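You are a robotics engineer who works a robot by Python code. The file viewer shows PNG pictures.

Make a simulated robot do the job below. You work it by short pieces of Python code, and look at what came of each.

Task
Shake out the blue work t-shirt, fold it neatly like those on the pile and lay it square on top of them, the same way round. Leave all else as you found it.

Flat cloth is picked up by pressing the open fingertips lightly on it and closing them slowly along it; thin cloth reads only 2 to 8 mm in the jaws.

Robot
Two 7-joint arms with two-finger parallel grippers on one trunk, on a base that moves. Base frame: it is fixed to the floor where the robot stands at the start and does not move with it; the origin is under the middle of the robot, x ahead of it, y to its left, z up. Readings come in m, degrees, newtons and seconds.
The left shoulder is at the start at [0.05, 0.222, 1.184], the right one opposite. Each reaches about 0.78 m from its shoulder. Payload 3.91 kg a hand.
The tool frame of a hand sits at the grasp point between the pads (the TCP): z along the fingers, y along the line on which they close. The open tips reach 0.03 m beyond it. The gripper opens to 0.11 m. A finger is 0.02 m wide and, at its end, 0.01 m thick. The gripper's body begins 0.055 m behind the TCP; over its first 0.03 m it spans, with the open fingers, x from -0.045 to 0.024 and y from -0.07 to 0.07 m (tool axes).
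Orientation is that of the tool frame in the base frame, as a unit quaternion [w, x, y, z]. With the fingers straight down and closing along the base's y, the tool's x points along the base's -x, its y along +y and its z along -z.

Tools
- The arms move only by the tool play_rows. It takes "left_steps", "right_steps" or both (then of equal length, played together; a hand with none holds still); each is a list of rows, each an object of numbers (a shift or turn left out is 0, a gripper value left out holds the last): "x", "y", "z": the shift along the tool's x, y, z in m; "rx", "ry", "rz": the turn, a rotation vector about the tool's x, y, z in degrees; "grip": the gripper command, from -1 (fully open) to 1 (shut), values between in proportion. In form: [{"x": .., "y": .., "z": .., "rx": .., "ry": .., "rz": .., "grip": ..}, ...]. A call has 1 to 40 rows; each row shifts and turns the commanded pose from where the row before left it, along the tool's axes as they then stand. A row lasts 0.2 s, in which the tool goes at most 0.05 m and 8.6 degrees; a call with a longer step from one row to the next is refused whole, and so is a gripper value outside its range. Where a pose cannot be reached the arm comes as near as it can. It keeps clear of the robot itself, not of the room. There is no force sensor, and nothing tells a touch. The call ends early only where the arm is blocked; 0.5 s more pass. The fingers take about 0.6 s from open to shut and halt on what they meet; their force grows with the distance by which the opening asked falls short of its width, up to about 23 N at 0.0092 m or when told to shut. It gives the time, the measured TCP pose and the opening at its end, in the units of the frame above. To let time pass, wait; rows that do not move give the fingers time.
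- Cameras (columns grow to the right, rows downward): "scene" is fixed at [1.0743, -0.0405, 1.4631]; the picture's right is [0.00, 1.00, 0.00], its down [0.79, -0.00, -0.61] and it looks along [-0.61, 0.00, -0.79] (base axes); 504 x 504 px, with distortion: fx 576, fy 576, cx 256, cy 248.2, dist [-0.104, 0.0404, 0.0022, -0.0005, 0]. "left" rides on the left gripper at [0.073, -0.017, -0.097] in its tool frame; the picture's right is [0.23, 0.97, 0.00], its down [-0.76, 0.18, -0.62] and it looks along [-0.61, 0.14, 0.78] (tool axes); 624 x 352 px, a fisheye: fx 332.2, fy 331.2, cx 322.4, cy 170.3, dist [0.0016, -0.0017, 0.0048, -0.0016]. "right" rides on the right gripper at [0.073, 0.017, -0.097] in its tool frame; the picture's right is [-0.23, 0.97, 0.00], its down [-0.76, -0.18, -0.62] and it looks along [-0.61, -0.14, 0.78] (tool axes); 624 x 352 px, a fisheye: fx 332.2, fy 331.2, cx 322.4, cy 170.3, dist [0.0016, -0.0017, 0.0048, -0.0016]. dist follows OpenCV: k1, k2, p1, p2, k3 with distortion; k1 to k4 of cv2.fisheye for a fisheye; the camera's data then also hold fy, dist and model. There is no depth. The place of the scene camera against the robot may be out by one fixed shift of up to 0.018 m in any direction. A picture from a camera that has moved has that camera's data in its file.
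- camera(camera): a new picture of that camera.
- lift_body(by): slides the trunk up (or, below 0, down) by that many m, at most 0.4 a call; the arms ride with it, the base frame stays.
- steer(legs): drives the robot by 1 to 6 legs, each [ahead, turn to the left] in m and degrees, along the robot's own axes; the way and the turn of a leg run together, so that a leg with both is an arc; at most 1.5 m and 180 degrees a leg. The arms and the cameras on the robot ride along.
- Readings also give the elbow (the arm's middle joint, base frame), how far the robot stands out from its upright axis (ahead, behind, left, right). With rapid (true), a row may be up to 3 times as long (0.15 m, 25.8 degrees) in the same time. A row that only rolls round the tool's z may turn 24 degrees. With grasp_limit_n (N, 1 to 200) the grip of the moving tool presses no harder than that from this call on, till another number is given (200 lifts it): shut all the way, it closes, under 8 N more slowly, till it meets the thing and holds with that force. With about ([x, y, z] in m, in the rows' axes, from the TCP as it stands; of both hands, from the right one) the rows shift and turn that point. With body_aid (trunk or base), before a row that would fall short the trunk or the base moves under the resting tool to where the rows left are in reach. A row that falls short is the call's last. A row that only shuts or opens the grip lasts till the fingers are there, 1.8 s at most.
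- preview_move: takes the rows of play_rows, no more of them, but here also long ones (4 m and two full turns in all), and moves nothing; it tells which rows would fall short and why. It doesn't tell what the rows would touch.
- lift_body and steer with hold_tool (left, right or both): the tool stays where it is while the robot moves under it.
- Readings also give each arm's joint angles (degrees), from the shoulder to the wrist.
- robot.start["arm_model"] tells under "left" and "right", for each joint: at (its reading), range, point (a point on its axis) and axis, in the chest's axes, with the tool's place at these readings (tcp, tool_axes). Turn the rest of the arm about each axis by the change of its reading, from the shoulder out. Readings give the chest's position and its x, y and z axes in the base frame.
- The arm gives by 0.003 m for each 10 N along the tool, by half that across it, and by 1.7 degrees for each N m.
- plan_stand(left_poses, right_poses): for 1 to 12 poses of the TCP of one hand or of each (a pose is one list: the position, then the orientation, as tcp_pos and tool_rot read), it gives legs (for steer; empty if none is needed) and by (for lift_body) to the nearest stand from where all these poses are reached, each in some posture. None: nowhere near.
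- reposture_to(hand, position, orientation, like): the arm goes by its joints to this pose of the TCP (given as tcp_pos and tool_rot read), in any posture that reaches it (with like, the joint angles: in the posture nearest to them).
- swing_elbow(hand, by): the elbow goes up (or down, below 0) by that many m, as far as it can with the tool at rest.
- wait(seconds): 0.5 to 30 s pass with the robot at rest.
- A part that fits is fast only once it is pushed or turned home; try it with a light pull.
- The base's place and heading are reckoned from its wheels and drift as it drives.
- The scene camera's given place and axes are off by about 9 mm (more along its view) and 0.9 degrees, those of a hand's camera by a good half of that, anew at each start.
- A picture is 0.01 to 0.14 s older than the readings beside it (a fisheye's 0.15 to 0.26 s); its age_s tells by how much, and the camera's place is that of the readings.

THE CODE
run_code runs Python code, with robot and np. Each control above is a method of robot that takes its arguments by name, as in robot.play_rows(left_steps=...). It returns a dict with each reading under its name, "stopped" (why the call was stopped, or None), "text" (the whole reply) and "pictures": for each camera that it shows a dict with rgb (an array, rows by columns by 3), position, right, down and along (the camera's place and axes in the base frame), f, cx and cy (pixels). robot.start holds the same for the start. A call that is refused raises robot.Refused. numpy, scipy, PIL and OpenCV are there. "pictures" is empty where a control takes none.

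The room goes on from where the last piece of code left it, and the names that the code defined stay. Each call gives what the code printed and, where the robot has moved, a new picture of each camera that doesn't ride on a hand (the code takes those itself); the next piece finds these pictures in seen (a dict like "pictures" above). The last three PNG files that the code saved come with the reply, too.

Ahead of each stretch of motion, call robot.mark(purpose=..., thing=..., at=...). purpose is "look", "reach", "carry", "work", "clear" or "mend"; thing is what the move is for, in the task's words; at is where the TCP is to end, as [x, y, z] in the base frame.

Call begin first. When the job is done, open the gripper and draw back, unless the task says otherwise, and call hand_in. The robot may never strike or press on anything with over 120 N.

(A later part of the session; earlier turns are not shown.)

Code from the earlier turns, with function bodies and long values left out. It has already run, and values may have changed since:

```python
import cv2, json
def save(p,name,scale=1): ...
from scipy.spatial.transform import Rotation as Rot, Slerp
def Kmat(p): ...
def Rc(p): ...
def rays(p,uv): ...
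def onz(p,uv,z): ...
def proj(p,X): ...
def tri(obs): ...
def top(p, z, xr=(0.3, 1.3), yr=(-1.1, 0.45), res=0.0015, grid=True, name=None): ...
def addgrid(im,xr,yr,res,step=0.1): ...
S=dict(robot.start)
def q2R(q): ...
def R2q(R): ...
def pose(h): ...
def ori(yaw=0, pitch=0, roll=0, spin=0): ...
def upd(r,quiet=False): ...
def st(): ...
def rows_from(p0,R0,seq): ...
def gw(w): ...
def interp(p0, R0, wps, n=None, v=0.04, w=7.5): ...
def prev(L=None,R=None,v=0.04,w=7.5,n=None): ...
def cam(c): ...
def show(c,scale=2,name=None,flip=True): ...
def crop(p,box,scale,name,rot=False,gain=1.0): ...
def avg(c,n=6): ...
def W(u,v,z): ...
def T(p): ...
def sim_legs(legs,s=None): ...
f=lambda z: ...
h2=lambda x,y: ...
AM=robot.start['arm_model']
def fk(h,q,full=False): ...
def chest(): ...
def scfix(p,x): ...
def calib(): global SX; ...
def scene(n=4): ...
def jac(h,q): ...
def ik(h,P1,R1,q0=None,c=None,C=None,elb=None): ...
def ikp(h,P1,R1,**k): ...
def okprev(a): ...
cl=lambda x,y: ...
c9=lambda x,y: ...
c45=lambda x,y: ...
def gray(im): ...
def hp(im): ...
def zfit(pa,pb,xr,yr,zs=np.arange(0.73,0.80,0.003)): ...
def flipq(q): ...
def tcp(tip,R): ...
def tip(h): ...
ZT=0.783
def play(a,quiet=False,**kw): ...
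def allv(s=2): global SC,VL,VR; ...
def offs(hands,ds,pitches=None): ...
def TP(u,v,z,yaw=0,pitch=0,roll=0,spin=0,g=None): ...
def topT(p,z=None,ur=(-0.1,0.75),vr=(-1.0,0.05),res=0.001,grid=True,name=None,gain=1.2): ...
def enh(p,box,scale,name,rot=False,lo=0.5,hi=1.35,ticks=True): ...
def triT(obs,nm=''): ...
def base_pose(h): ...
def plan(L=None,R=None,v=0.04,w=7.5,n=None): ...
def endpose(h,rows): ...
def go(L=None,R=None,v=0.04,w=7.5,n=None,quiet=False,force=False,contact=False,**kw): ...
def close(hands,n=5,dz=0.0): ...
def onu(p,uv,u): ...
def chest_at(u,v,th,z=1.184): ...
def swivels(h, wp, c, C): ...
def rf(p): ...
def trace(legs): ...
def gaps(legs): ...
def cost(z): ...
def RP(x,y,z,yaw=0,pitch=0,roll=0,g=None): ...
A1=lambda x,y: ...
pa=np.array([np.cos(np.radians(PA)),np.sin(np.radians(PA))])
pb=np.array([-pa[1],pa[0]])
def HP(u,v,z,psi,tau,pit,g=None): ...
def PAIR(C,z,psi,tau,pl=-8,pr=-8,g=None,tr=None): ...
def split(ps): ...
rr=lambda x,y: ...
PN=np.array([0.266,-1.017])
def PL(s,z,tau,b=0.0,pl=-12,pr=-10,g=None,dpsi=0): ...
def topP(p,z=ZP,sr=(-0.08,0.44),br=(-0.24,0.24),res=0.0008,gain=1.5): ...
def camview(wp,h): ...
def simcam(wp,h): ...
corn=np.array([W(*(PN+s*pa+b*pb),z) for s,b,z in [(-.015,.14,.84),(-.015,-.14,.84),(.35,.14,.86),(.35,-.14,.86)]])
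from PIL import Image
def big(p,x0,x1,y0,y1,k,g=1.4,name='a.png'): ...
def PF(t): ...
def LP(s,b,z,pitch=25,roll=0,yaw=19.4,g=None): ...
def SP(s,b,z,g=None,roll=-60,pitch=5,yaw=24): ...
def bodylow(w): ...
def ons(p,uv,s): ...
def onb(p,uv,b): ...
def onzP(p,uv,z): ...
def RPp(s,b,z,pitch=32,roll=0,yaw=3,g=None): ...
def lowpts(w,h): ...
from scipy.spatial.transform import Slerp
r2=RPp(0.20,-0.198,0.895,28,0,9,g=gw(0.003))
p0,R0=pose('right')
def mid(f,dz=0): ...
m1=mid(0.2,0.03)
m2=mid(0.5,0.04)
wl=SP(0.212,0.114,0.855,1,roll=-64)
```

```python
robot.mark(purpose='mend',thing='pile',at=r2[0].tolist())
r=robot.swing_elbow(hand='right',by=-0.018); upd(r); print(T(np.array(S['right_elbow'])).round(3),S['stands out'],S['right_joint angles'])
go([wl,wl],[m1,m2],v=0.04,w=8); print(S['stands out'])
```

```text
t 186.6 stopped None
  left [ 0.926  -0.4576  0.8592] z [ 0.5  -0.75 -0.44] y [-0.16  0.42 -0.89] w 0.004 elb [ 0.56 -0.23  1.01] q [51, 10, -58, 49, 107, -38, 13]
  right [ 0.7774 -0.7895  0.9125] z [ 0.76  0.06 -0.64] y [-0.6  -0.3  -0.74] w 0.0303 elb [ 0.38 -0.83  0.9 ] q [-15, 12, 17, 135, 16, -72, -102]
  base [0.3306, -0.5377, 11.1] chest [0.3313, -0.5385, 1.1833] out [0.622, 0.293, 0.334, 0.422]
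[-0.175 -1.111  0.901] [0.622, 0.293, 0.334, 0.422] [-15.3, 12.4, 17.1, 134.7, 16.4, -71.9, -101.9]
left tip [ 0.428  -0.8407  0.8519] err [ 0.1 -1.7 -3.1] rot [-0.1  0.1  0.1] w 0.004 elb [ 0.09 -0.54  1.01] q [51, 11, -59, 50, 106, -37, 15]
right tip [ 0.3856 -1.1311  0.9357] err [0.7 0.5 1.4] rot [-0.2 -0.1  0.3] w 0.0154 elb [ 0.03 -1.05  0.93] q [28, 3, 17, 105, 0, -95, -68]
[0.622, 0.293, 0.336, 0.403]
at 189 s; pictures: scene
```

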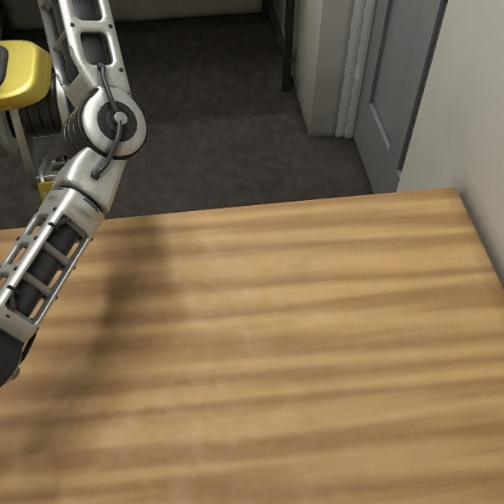

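```python
VRa=avg('right',3)
r2=RPp(0.20,-0.200,0.88,28,0,9,g=gw(0.003))
go([wl,wl],[mid(.78,.022),r2],v=0.04,w=8); print(S['stands out'])
VR=avg('right',4); VL=avg('left',3)
big(VR,120,520,0,260,3,g=1.8,name='a.png'); big(VL,140,480,0,250,3.6,name='b.png'); big(VRa,100,624,0,300,2.4,g=1.6,name='c.png')
```

```text
left tip [ 0.4284 -0.8373  0.8552] err [0.1 1.8 0.2] rot [-0.1  0.1  0.1] w 0.004 elb [ 0.09 -0.54  1.01] q [52, 11, -59, 51, 106, -37, 16]
right tip [ 0.5218 -1.1422  0.8785] err [ 1.1 -2.9 -1.5] rot [ 0.   0.1 -0.4] w 0.0025 elb [ 0.15 -1.07  1.06] q [60, 7, 28, 40, -7, -73, -30]
[0.693, 0.293, 0.338, 0.43]
at 190 s; pictures: scene, a.png, b.png, c.png
```

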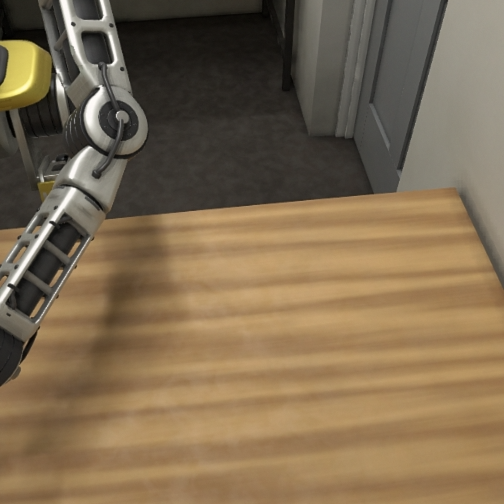

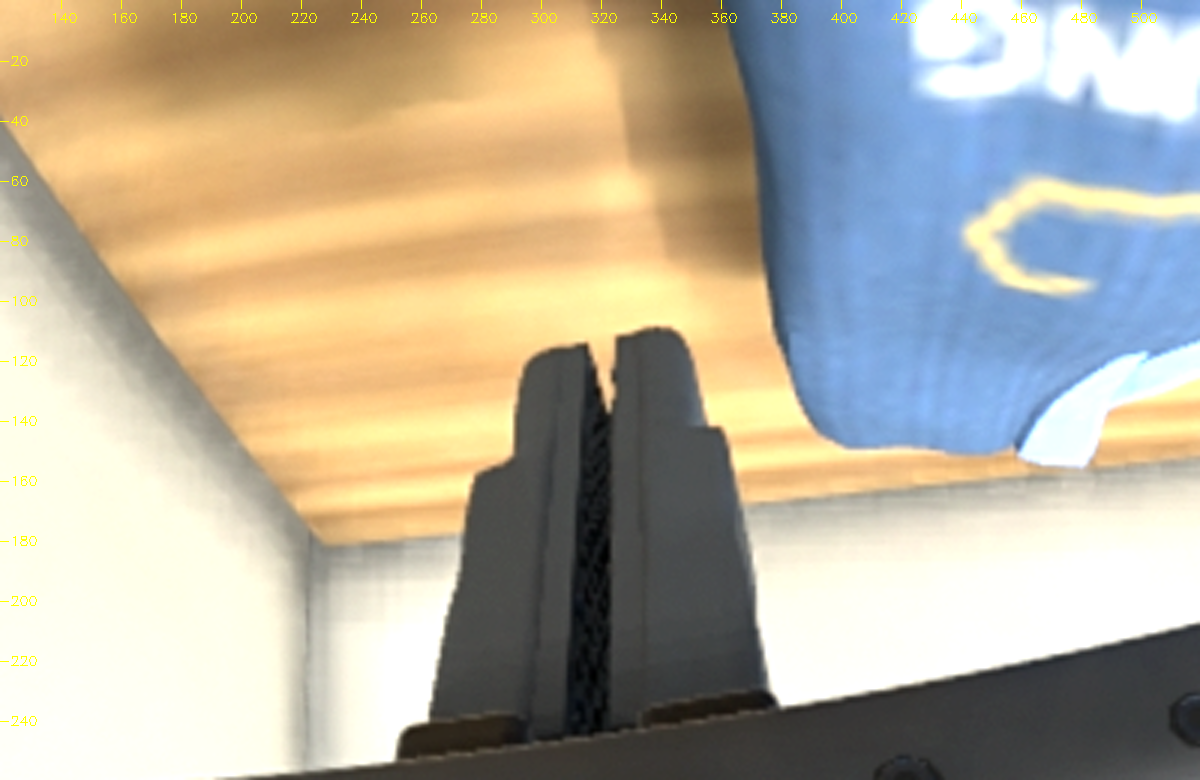

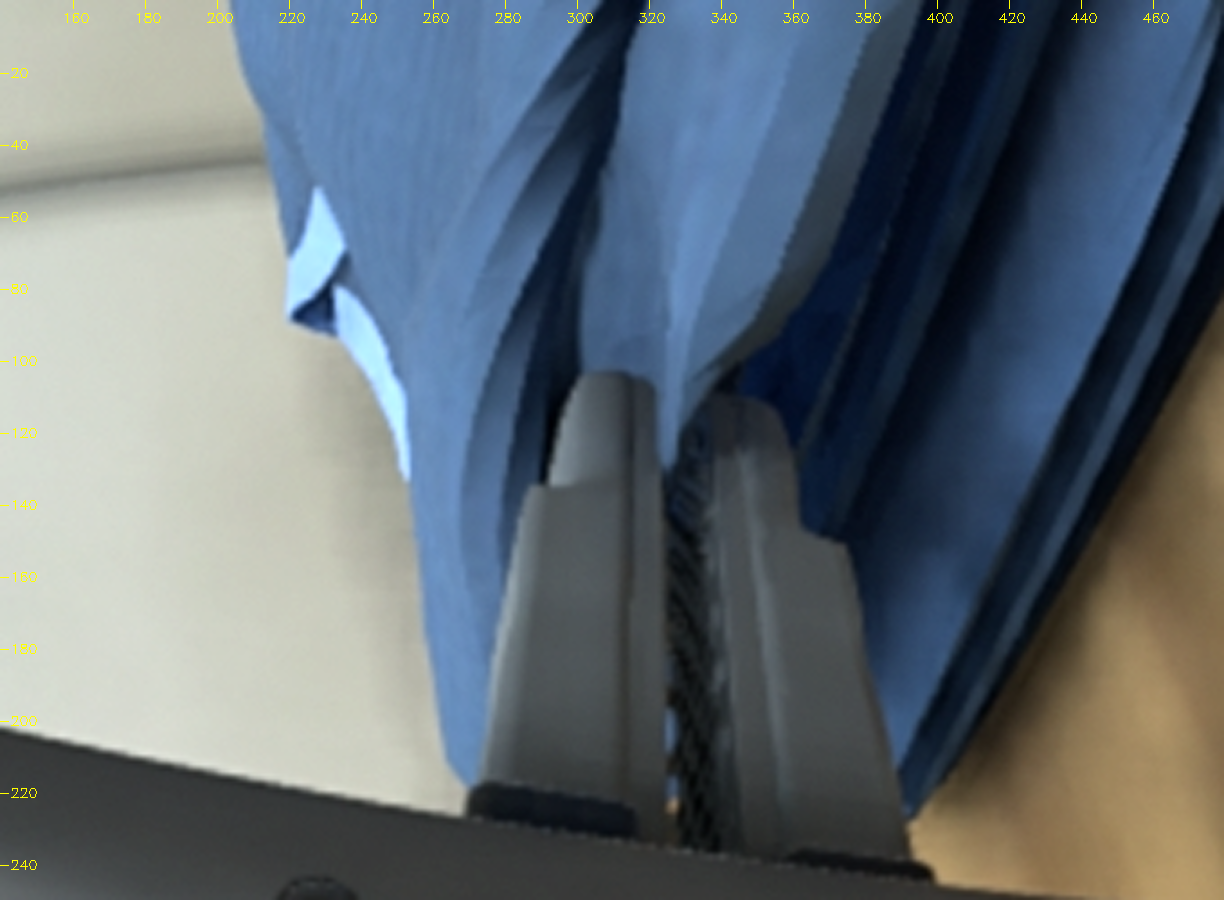

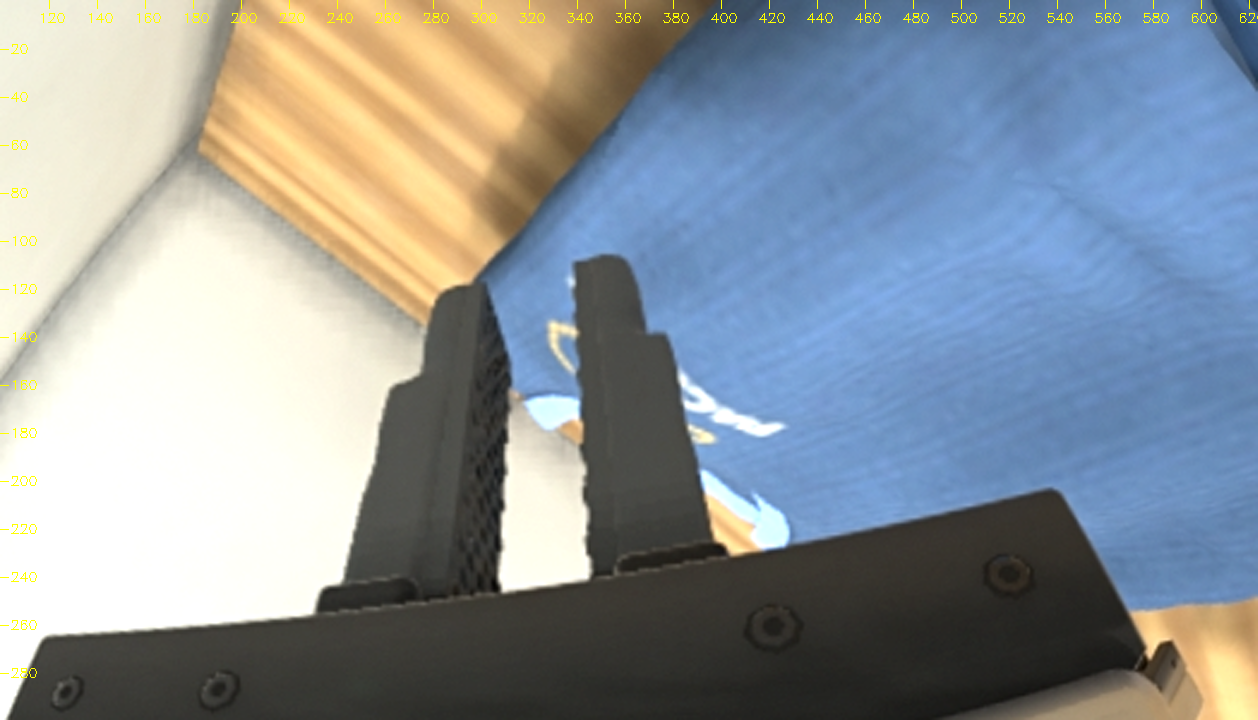

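```python
print('cam',PF(T(np.array(VR['position']))).round(3))
X,e=tri([(VR,(443,78)),(VRa,(328,135))]); print('swoosh',PF(T(X)).round(3),np.round(e,1).tolist())
X,e=tri([(VR,(481,155)),(VRa,(328,178))]); print('collarR',PF(T(X)).round(3),np.round(e,1).tolist())
for uv in [(363,3),(370,40),(374,90),(385,130),(397,147)]: print(uv,onzP(VR,uv,.85),onzP(VR,uv,.86))
for uv in [(122,42),(175,112),(226,180)]: print('wall',T(onz(VR,np.array([uv],float),ZT)[0]).round(3))
# pile edge on the left, as the left camera sees it
for nm,uv,z in [('top edge',(385,62),.832),('top edge',(365,118),.832),('2nd edge',(472,20),.815),('2nd edge',(425,130),.815)]: print(nm,onzP(VL,uv,z))
```

```text
cam [ 0.081 -0.163  0.958]
swoosh [ 0.212 -0.142  0.867] [[4.2, 1.6], [-1.0, -2.2]]
collarR [ 0.382 -0.107  0.841] [[-0.2, -0.7], [-0.2, 0.5]]
(363, 3) [ 0.167 -0.168  0.85 ] [ 0.159 -0.168  0.86 ]
(370, 40) [ 0.189 -0.171  0.85 ] [ 0.179 -0.17   0.86 ]
(374, 90) [ 0.227 -0.179  0.85 ] [ 0.213 -0.178  0.86 ]
(385, 130) [ 0.273 -0.183  0.85 ] [ 0.255 -0.181  0.86 ]
(397, 147) [ 0.302 -0.18   0.85 ] [ 0.282 -0.178  0.86 ]
wall [ 0.53  -1.273  0.783]
wall [ 0.623 -1.269  0.783]
wall [ 0.785 -1.27   0.783]
top edge [0.182 0.114 0.832]
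top edge [0.213 0.112 0.832]
2nd edge [0.15  0.135 0.815]
2nd edge [0.205 0.135 0.815]
at 190 s; pictures: none, as the robot has not moved
```

```python
wl=SP(0.212,0.114,0.857,1,roll=-64)
q1=RPp(0.197,-0.197,0.826,28,0,9); q2=RPp(0.198,-0.154,0.825,28,0,9)
robot.mark(purpose='mend',thing='pile',at=q2[0].tolist())
go([wl,wl],[q1,q2],n=[3,7]); print(S['stands out'])
VR=avg('right',3); VL=avg('left',3)
big(VR,160,560,0,260,3,g=1.5,name='a.png'); big(VL,140,500,0,250,3.4,g=2,name='b.png')
```

```text
left tip [ 0.4284 -0.842   0.8591] err [ 0.7 -2.9  2.1] rot [ 0.3 -0.1 -0.4] w 0.004 elb [ 0.09 -0.54  1.01] q [52, 12, -59, 52, 106, -37, 17]
right tip [ 0.5031 -1.0949  0.8263] err [-1.   1.5  1.3] rot [ 0.1 -0.2  0.3] w 0.0019 elb [ 0.12 -1.04  1.01] q [51, 1, 27, 48, -8, -70, -27]
[0.678, 0.293, 0.339, 0.382]
at 193 s; pictures: scene, a.png, b.png
```

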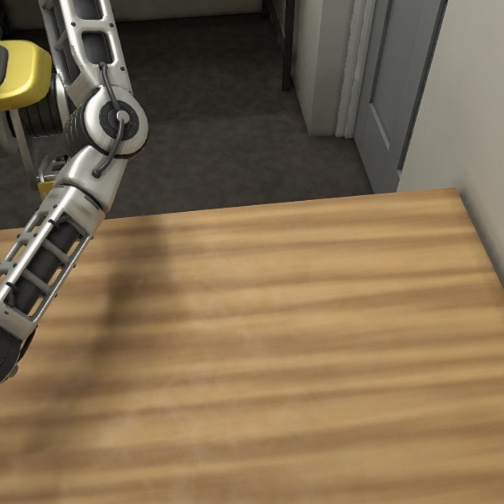

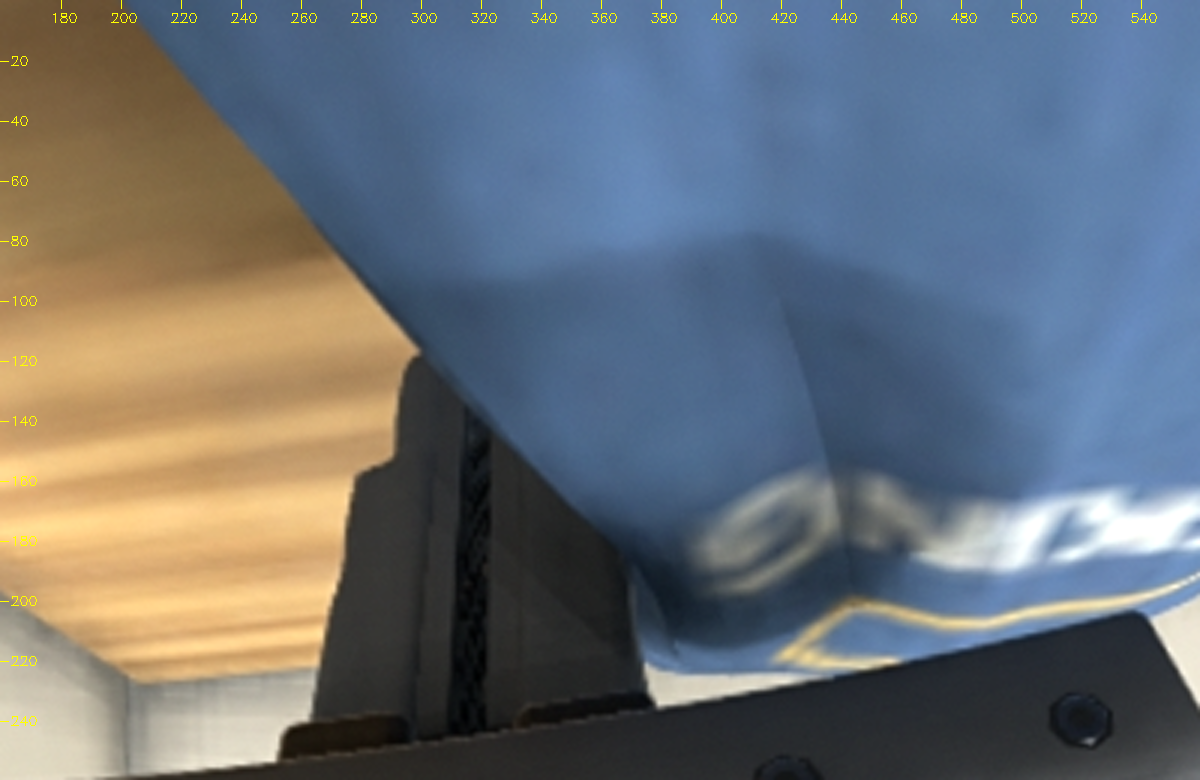

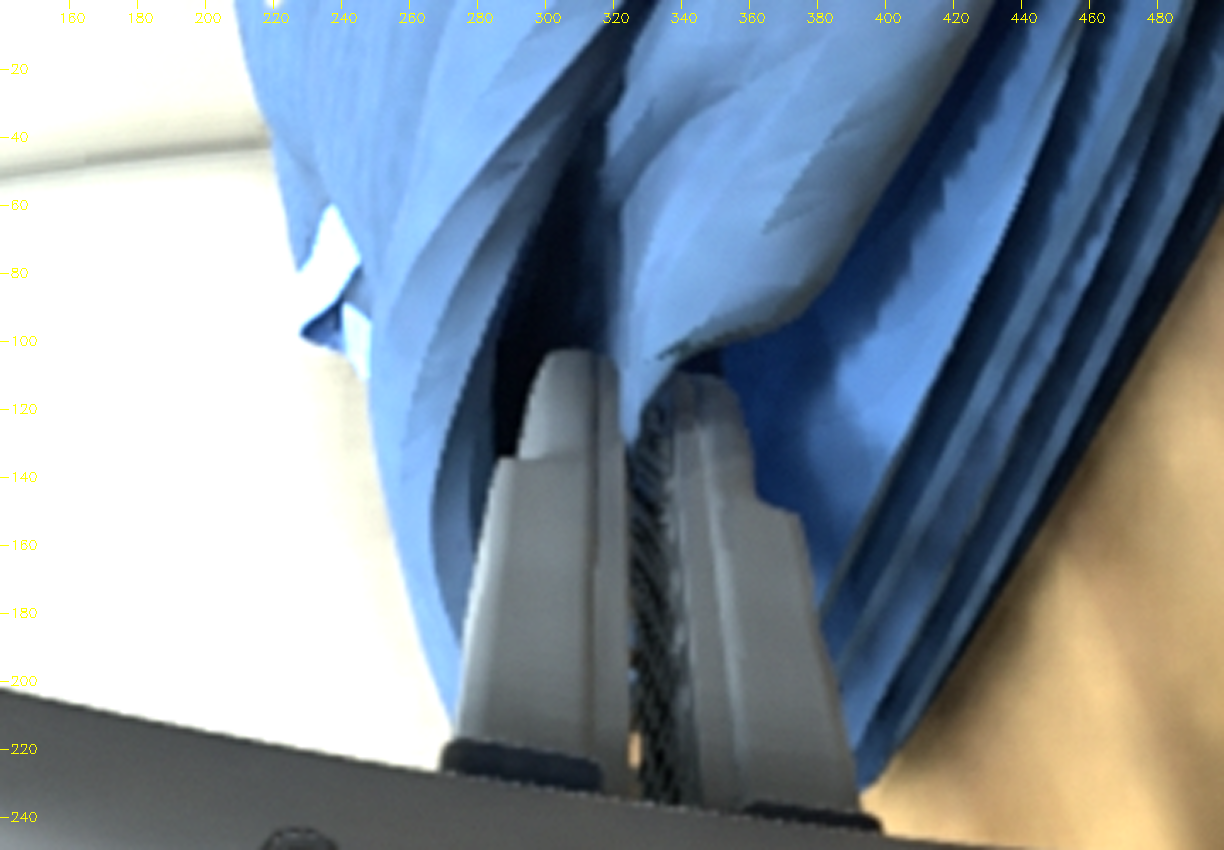

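```python
big(VL,360,560,0,240,5,g=2.2,name='a.png')
im=np.array(Image.open('a.png'))
for b,z,col in [(.135,.815,(255,0,0)),(.135,.799,(255,128,0)),(.135,.832,(0,255,0))]:
    uv=proj(VL,np.array([W(*(PN+s*pa+b*pb),z) for s in np.arange(.1,.31,.01)]))
    cv2.polylines(im,[np.c_[(uv[:,0]-360+.5)*5,(uv[:,1]+.5)*5].astype(np.int32)],False,col,1)
Image.fromarray(im).save('a.png')
for nm,uv,z in [('top edge',(456,12),.832),('top edge',(400,142),.832)]: print(nm,onzP(VL,uv,z))
print(PF(T(tip('left'))),PF(T(tip('right'))))
```

```text
top edge [0.145 0.137 0.832]
top edge [0.206 0.136 0.832]
[0.2113296  0.1110754  0.85912521] [ 0.19773239 -0.15220855  0.82625073]
at 193 s; pictures: a.png
```

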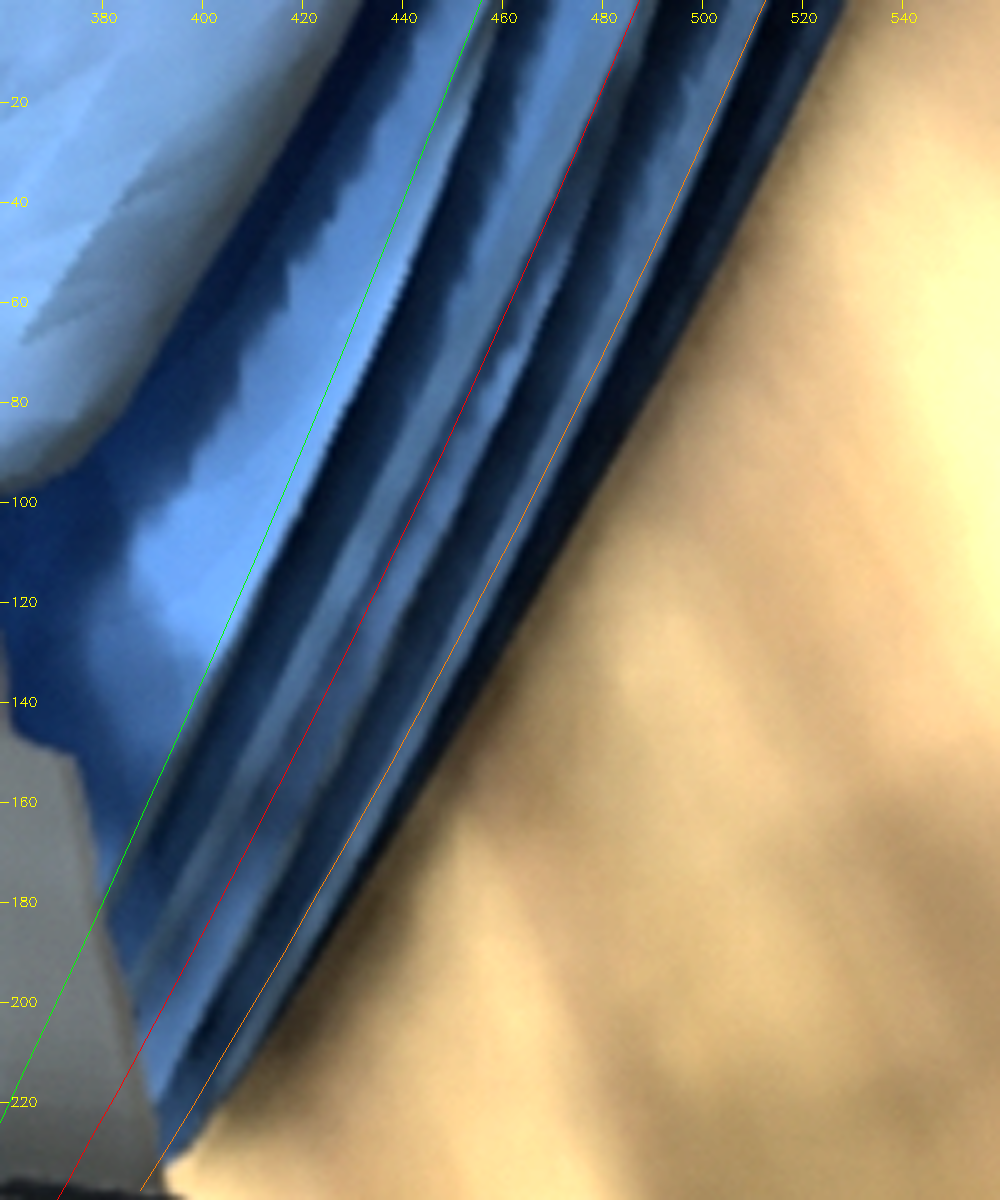

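```python
l1=SP(0.212,0.114,0.857,gw(0.014),roll=-64); l2=SP(0.210,0.15,0.866,gw(0.016),roll=-62); l3=SP(0.20,0.18,0.90,gw(0.03),roll=-50,pitch=6,yaw=20)
k1=RPp(0.198,-0.172,0.826,28,0,9); k2=RPp(0.197,-0.188,0.85,28,0,9); k3=RPp(0.185,-0.185,0.91,28,0,9,g=gw(0.02))
robot.mark(purpose='clear',thing='blue work t-shirt',at=l3[0].tolist())
go([l1,l2,l3],[k1,k2,k3],n=[3,3,2]); print(S['stands out'])
allv(); VLb=VL; VRb=VR
```

```text
left tip [ 0.394  -0.7792  0.8979] err [-1.   1.5 -2.1] rot [-0.7 -0.2 -0. ] w 0.0296 elb [ 0.09 -0.46  1.07] q [63, 27, -73, 73, 94, -44, 44]
right tip [ 0.5019 -1.1282  0.9104] err [-0.2  1.8  0.4] rot [-0.1 -0.1 -0.1] w 0.0198 elb [ 0.14 -1.05  1.03] q [57, 3, 29, 55, -9, -83, -30]
[0.676, 0.293, 0.413, 0.417]
at 195 s; pictures: scene, a.png, c.png
```

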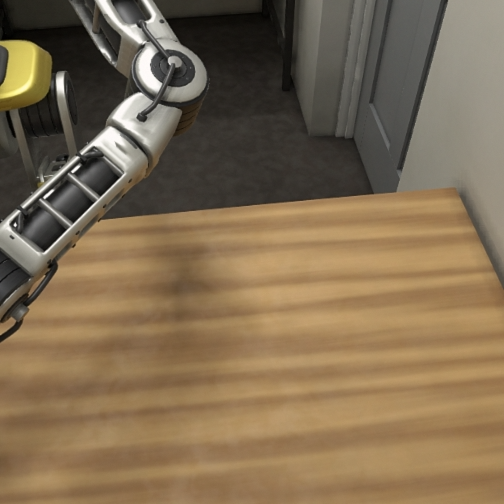

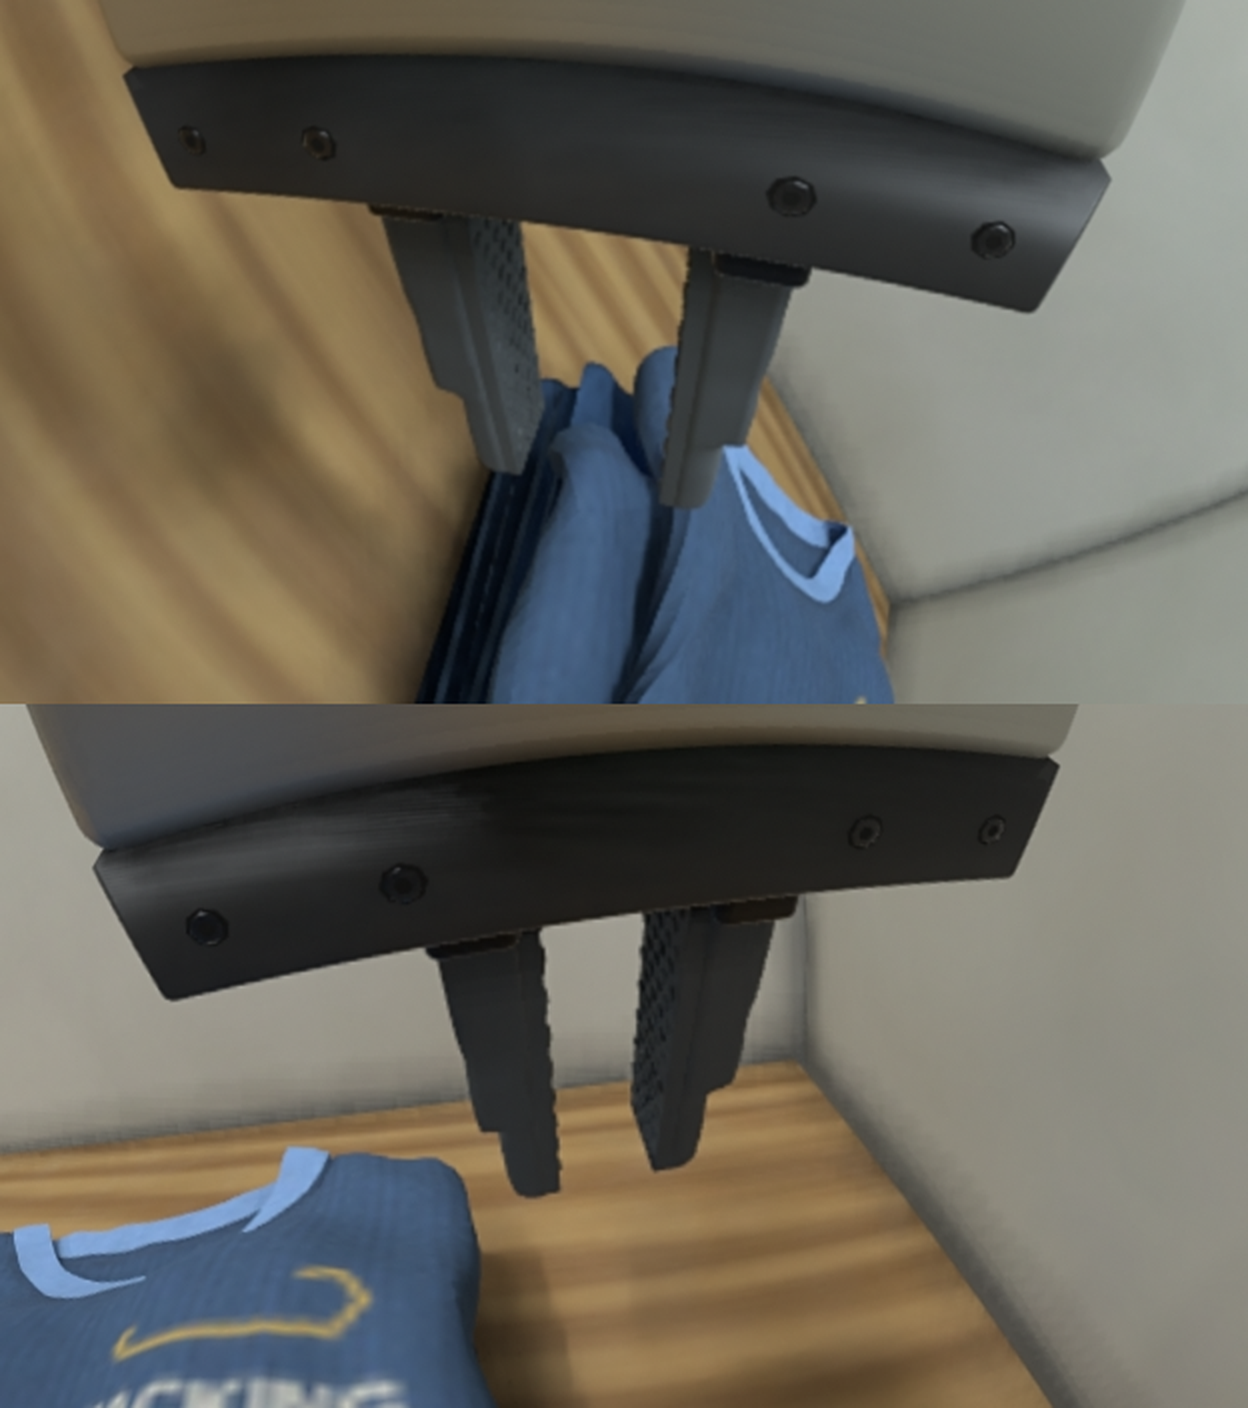

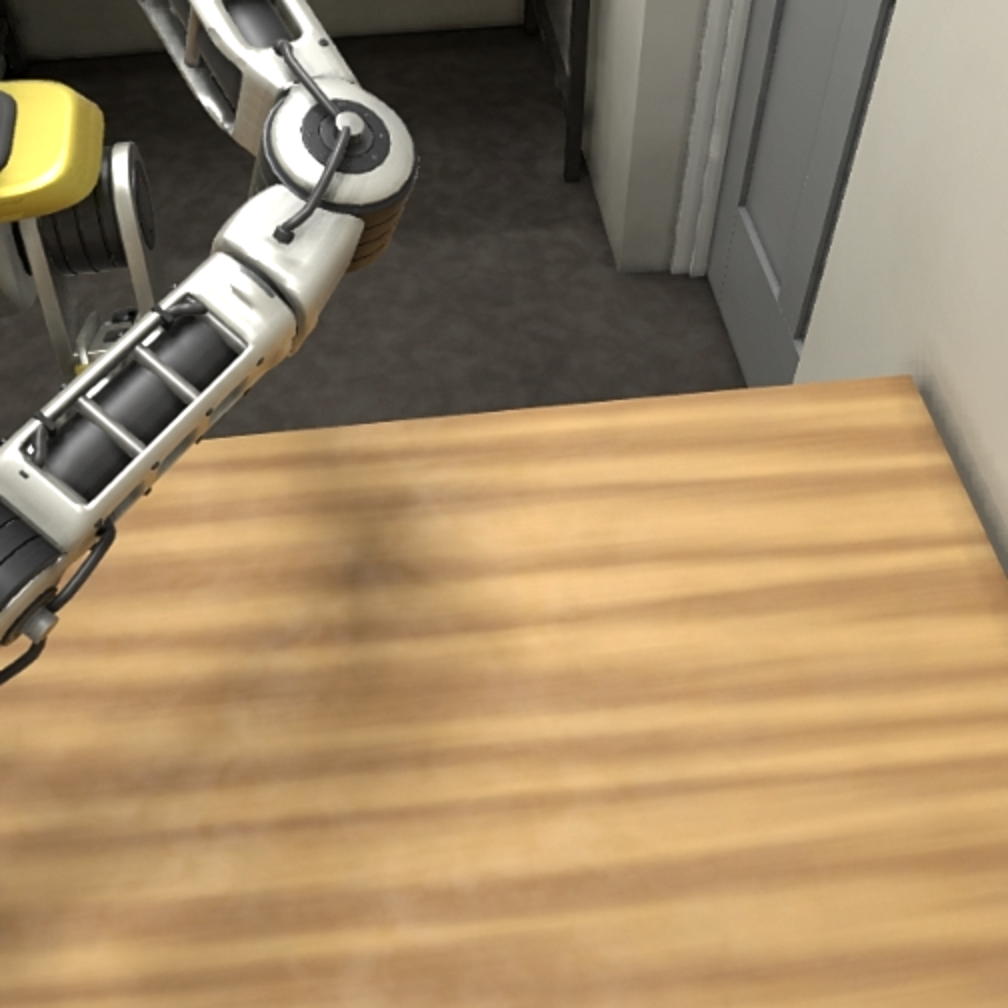

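```python
eL=TP(0.20,-0.94,1.13,6,2,-12,g=-1)
mL=TP(0.30,-0.84,1.03,13,5,-30,g=gw(0.08))
mR=TP(0.35,-1.09,0.97,6,42,0,g=gw(0.07)); eR=TP(0.19,-1.10,0.97,8,52,0,g=-1)
ikp('right',eR[0],eR[1]); prev([mL,eL],[mR,eR],v=0.04,w=8)
robot.mark(purpose='clear',thing='blue work t-shirt',at=eL[0].tolist())
go([mL,eL],[mR,eR],v=0.04,w=8); print(S['stands out'])
VL=avg('left',6); VR=avg('right',4)
Image.fromarray(cv2.resize(np.clip(VL['rgb'].astype(float)*1.3,0,255).astype(np.uint8)[::-1,::-1],None,fx=2.5,fy=2.5,interpolation=cv2.INTER_CUBIC)).save('a.png')
Image.fromarray(topP(VL,z=0.855)).save('b.png')
Image.fromarray(cv2.resize(np.clip(VR['rgb'].astype(float)*1.3,0,255).astype(np.uint8)[::-1,::-1],None,fx=2.2,fy=2.2,interpolation=cv2.INTER_CUBIC)).save('c.png')
```

```text
right [ 0.715 -0.776  0.988] err 24.4mm 6.6deg [-3, -1, 40, 144, 40, -100, -24] elbow [ 0.42 -0.76  0.89] v -1.05
10 rows: right hand would fall short: row 9, 10 (row 9: joint 4 at its end (1 is at the shoulder); short by 0.015 m and 1.0 degrees; the last pose is in reach with the trunk moved by -0.25 m; with body_aid the robot looks for a place from which the rows are in reach)
PREVIEW 10 right hand would fall short: row 9, 10 (row 9: joint 4 at its end (1 is at the shoulder); short by 0.015 m and 1.0 degrees; the last pose is in reach with the trunk moved by -0.25 m; with body_aid the robot looks for a place from which the rows are in reach)
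Traceback (most recent call last):
  File "code102", line 6, in <module>
    go([mL,eL],[mR,eR],v=0.04,w=8); print(S['stands out'])
    ~~^^^^^^^^^^^^^^^^^^^^^^^^^^^^
  File "code25", line 17, in go
    if not force and not okprev(a): raise RuntimeError('not in reach')
                                    ^^^^^^^^^^^^^^^^^^^^^^^^^^^^^^^^^^
RuntimeError: not in reach
at 195 s; pictures: scene
```

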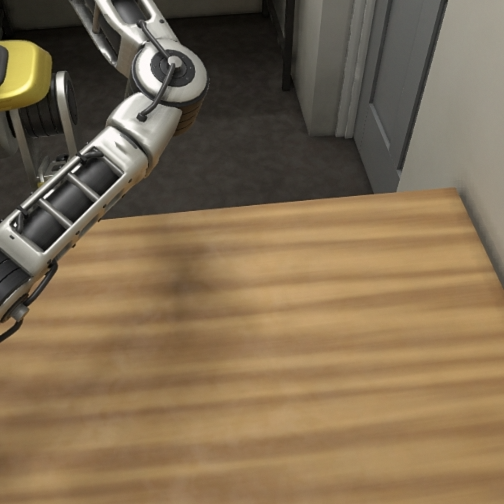

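```python
for c in [(0.23,-1.11,0.95,8,45,0),(0.2,-1.11,0.90,8,42,0),(0.24,-1.11,0.97,8,45,0),(0.2,-1.11,0.92,8,35,0)]:
    eR=TP(*c,g=-1); print(c,camview(eR,'right').round(3),proj(simcam(eR,'right'),corn).round(0).tolist()); ikp('right',eR[0],eR[1]); prev([mL,eL],[mR,eR],v=0.04,w=8)
```

```text
(0.23, -1.11, 0.95, 8, 45, 0) [ 0.088 -1.113  0.988] [[602.0, -64.0], [241.0, 21.0], [521.0, 96.0], [363.0, 131.0]]
right [ 0.759 -0.78   0.971] err 0.0mm 0.0deg [4, -3, 31, 142, 21, -104, -24] elbow [ 0.46 -0.73  0.89] v -1.03
10 rows: every row is in reach
(0.2, -1.11, 0.9, 8, 42, 0) [ 0.06  -1.113  0.946] [[608.0, 17.0], [258.0, 101.0], [522.0, 141.0], [369.0, 174.0]]
right [ 0.73  -0.784  0.922] err 0.0mm 0.0deg [-11, 0, 29, 142, 25, -93, -21] elbow [ 0.38 -0.76  0.89] v -1.05
10 rows: every row is in reach
(0.24, -1.11, 0.97, 8, 45, 0) [ 0.098 -1.113  1.008] [[595.0, -91.0], [237.0, -6.0], [521.0, 83.0], [361.0, 118.0]]
right [ 0.769 -0.779  0.991] err 0.0mm 0.0deg [8, 0, 29, 141, 21, -108, -21] elbow [ 0.48 -0.75  0.89] v -1.05
10 rows: every row is in reach
(0.2, -1.11, 0.92, 8, 35, 0) [ 0.066 -1.112  0.982] [[594.0, 7.0], [261.0, 96.0], [525.0, 157.0], [372.0, 194.0]]
right [ 0.733 -0.783  0.945] err 0.0mm 0.0deg [3, -5, 31, 142, 15, -112, -27] elbow [ 0.45 -0.72  0.89] v -1.02
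10 rows: every row is in reach
at 195 s; pictures: scene
```

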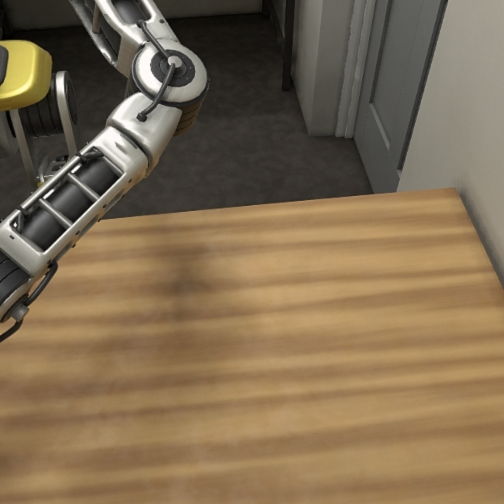

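```python
eR=TP(0.21,-1.11,0.925,10,38,0,g=-1); mR=TP(0.35,-1.10,0.95,8,35,0,g=gw(0.07))
robot.mark(purpose='clear',thing='blue work t-shirt',at=eL[0].tolist())
go([mL,eL],[mR,eR],v=0.04,w=8); print(S['stands out'])
VL=avg('left',6); VR=avg('right',4)
Image.fromarray(cv2.resize(np.clip(VL['rgb'].astype(float)*1.3,0,255).astype(np.uint8)[::-1,::-1],None,fx=2.5,fy=2.5,interpolation=cv2.INTER_CUBIC)).save('a.png')
Image.fromarray(topP(VL,z=0.855)).save('b.png')
Image.fromarray(cv2.resize(np.clip(VR['rgb'].astype(float)*1.3,0,255).astype(np.uint8)[::-1,::-1],None,fx=2.2,fy=2.2,interpolation=cv2.INTER_CUBIC)).save('c.png')
```

```text
left tip [ 0.1994 -0.9374  1.1321] err [-0.9  2.5  2.1] rot [ 0.2 -0.2  0.1] w 0.1098 elb [ 0.13 -0.62  1.27] q [105, -4, -76, 79, 101, -93, 89]
right tip [ 0.2108 -1.1104  0.925 ] err [ 0.8 -0.3 -0. ] rot [0.3 0.3 0.3] w 0.11 elb [-0.15 -1.21  0.94] q [-14, 33, 19, 140, 39, -88, 10]
[0.416, 0.293, 0.293, 0.46]
at 199 s; pictures: scene, a.png, b.png, c.png
```

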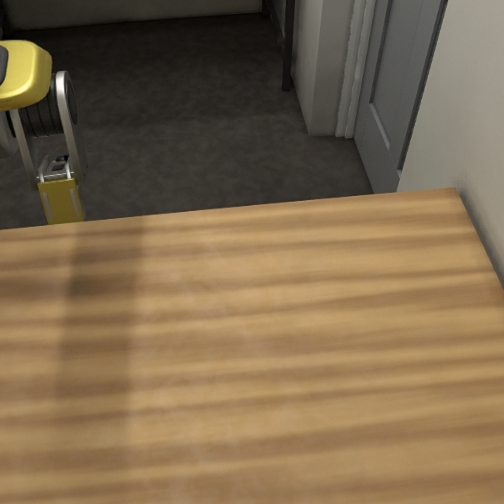

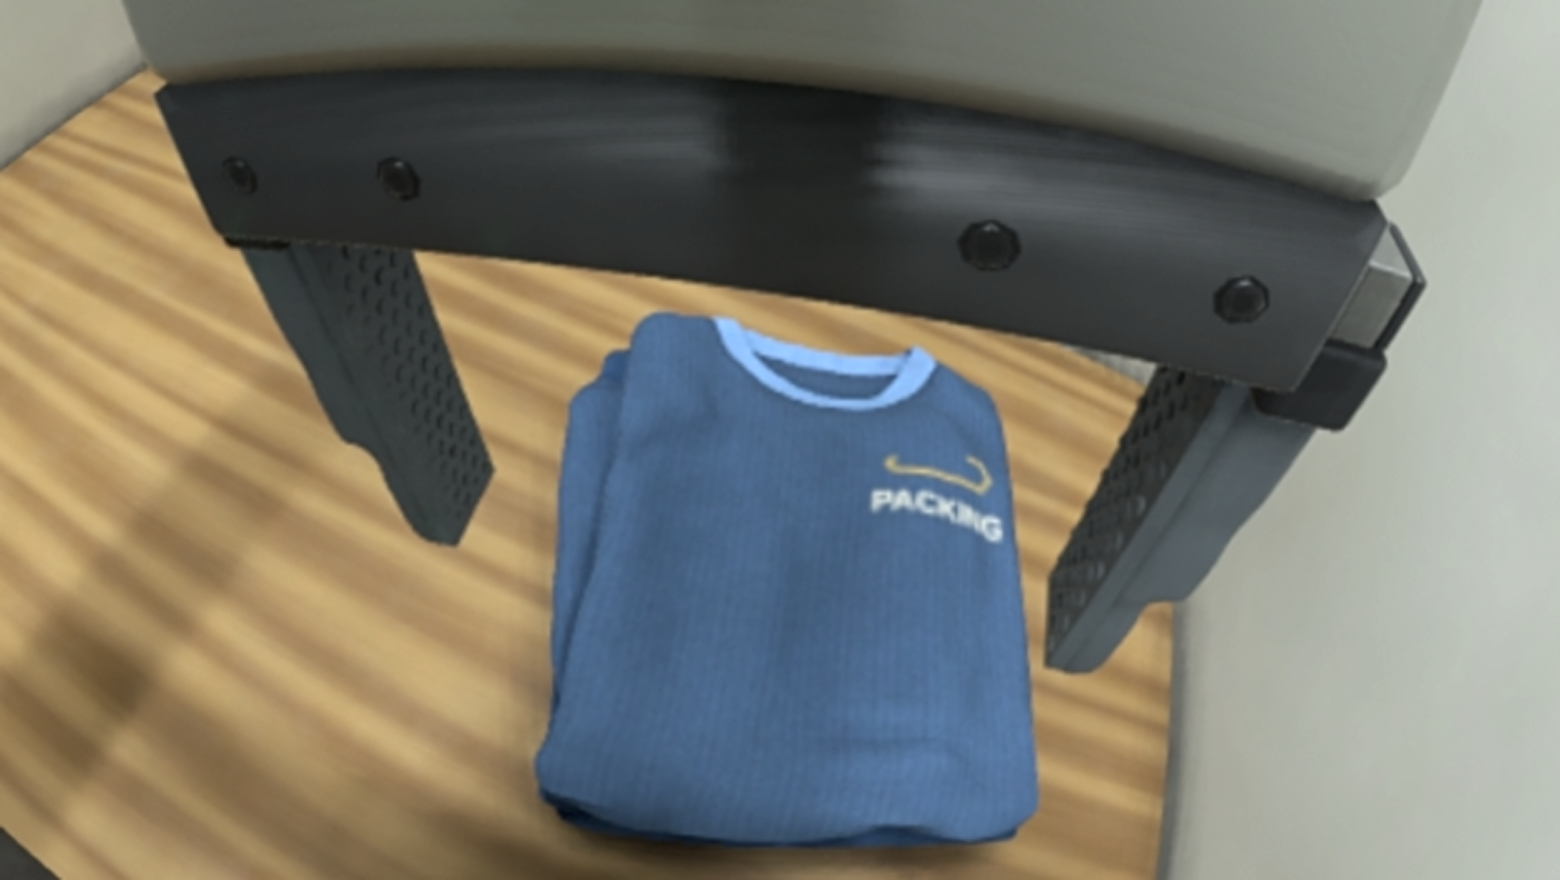

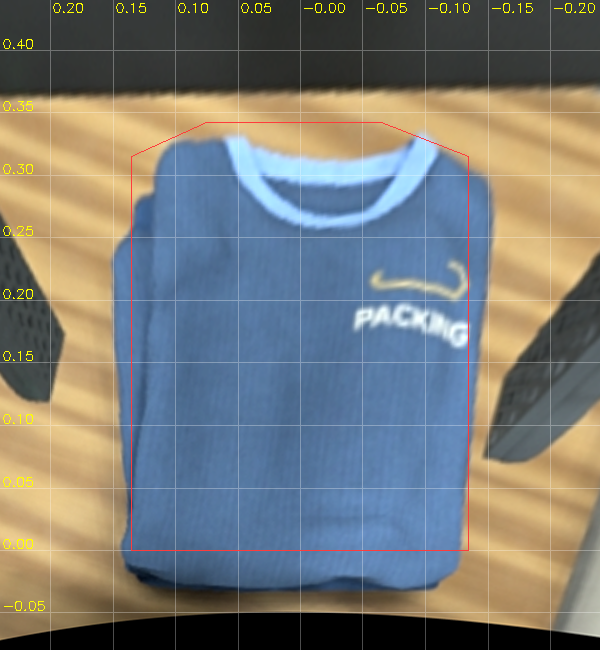

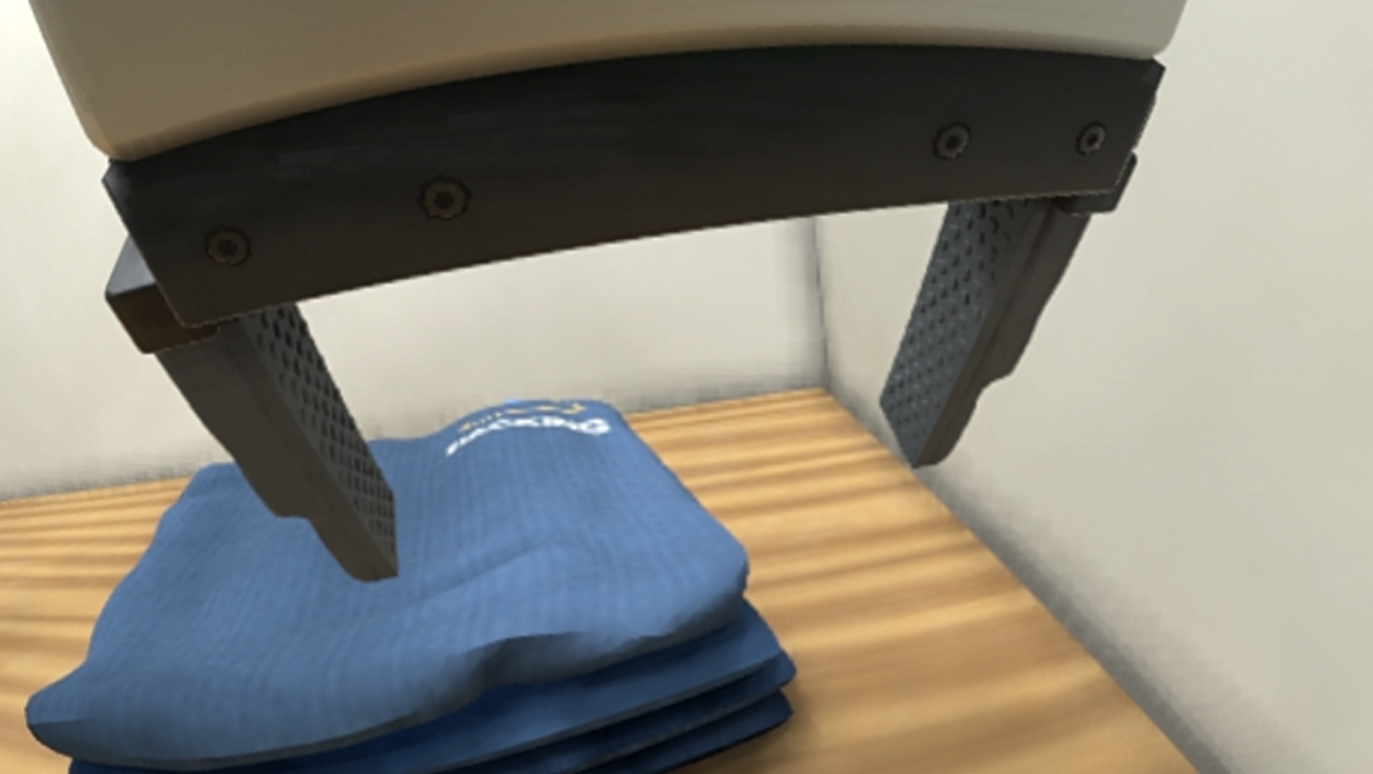

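```python
robot.mark(purpose='clear',thing='blue work t-shirt',at=list(map(float,S['right_tcp_pos'])))
r=robot.swing_elbow(hand='right',by=-0.04); upd(r); print(T(np.array(S['right_elbow'])).round(3),S['stands out'],r['stopped'])
VL=avg('left',6); VR=avg('right',4)
big(VL,185,425,0,250,5,name='a.png'); big(VR,240,624,0,200,3.4,g=1.8,name='b.png')
```

```text
t 200.1 stopped None
  left [ 0.7247 -0.6014  1.1611] z [ 0.08 -0.2  -0.98] y [-0.21  0.95 -0.22] w 0.1098 elb [ 0.63 -0.3   1.27] q [105, -4, -76, 79, 101, -93, 89]
  right [ 0.7426 -0.7831  0.9483] z [ 0.58  0.18 -0.79] y [-0.29  0.96 -0.  ] w 0.11 elb [ 0.42 -0.85  0.9 ] q [-8, 17, 23, 140, 32, -99, -5]
  base [0.3306, -0.5377, 11.1] chest [0.3319, -0.5395, 1.1841] out [0.417, 0.293, 0.293, 0.393]
[-0.135 -1.137  0.904] [0.417, 0.293, 0.293, 0.393] None
at 200 s; pictures: scene, a.png, b.png
```

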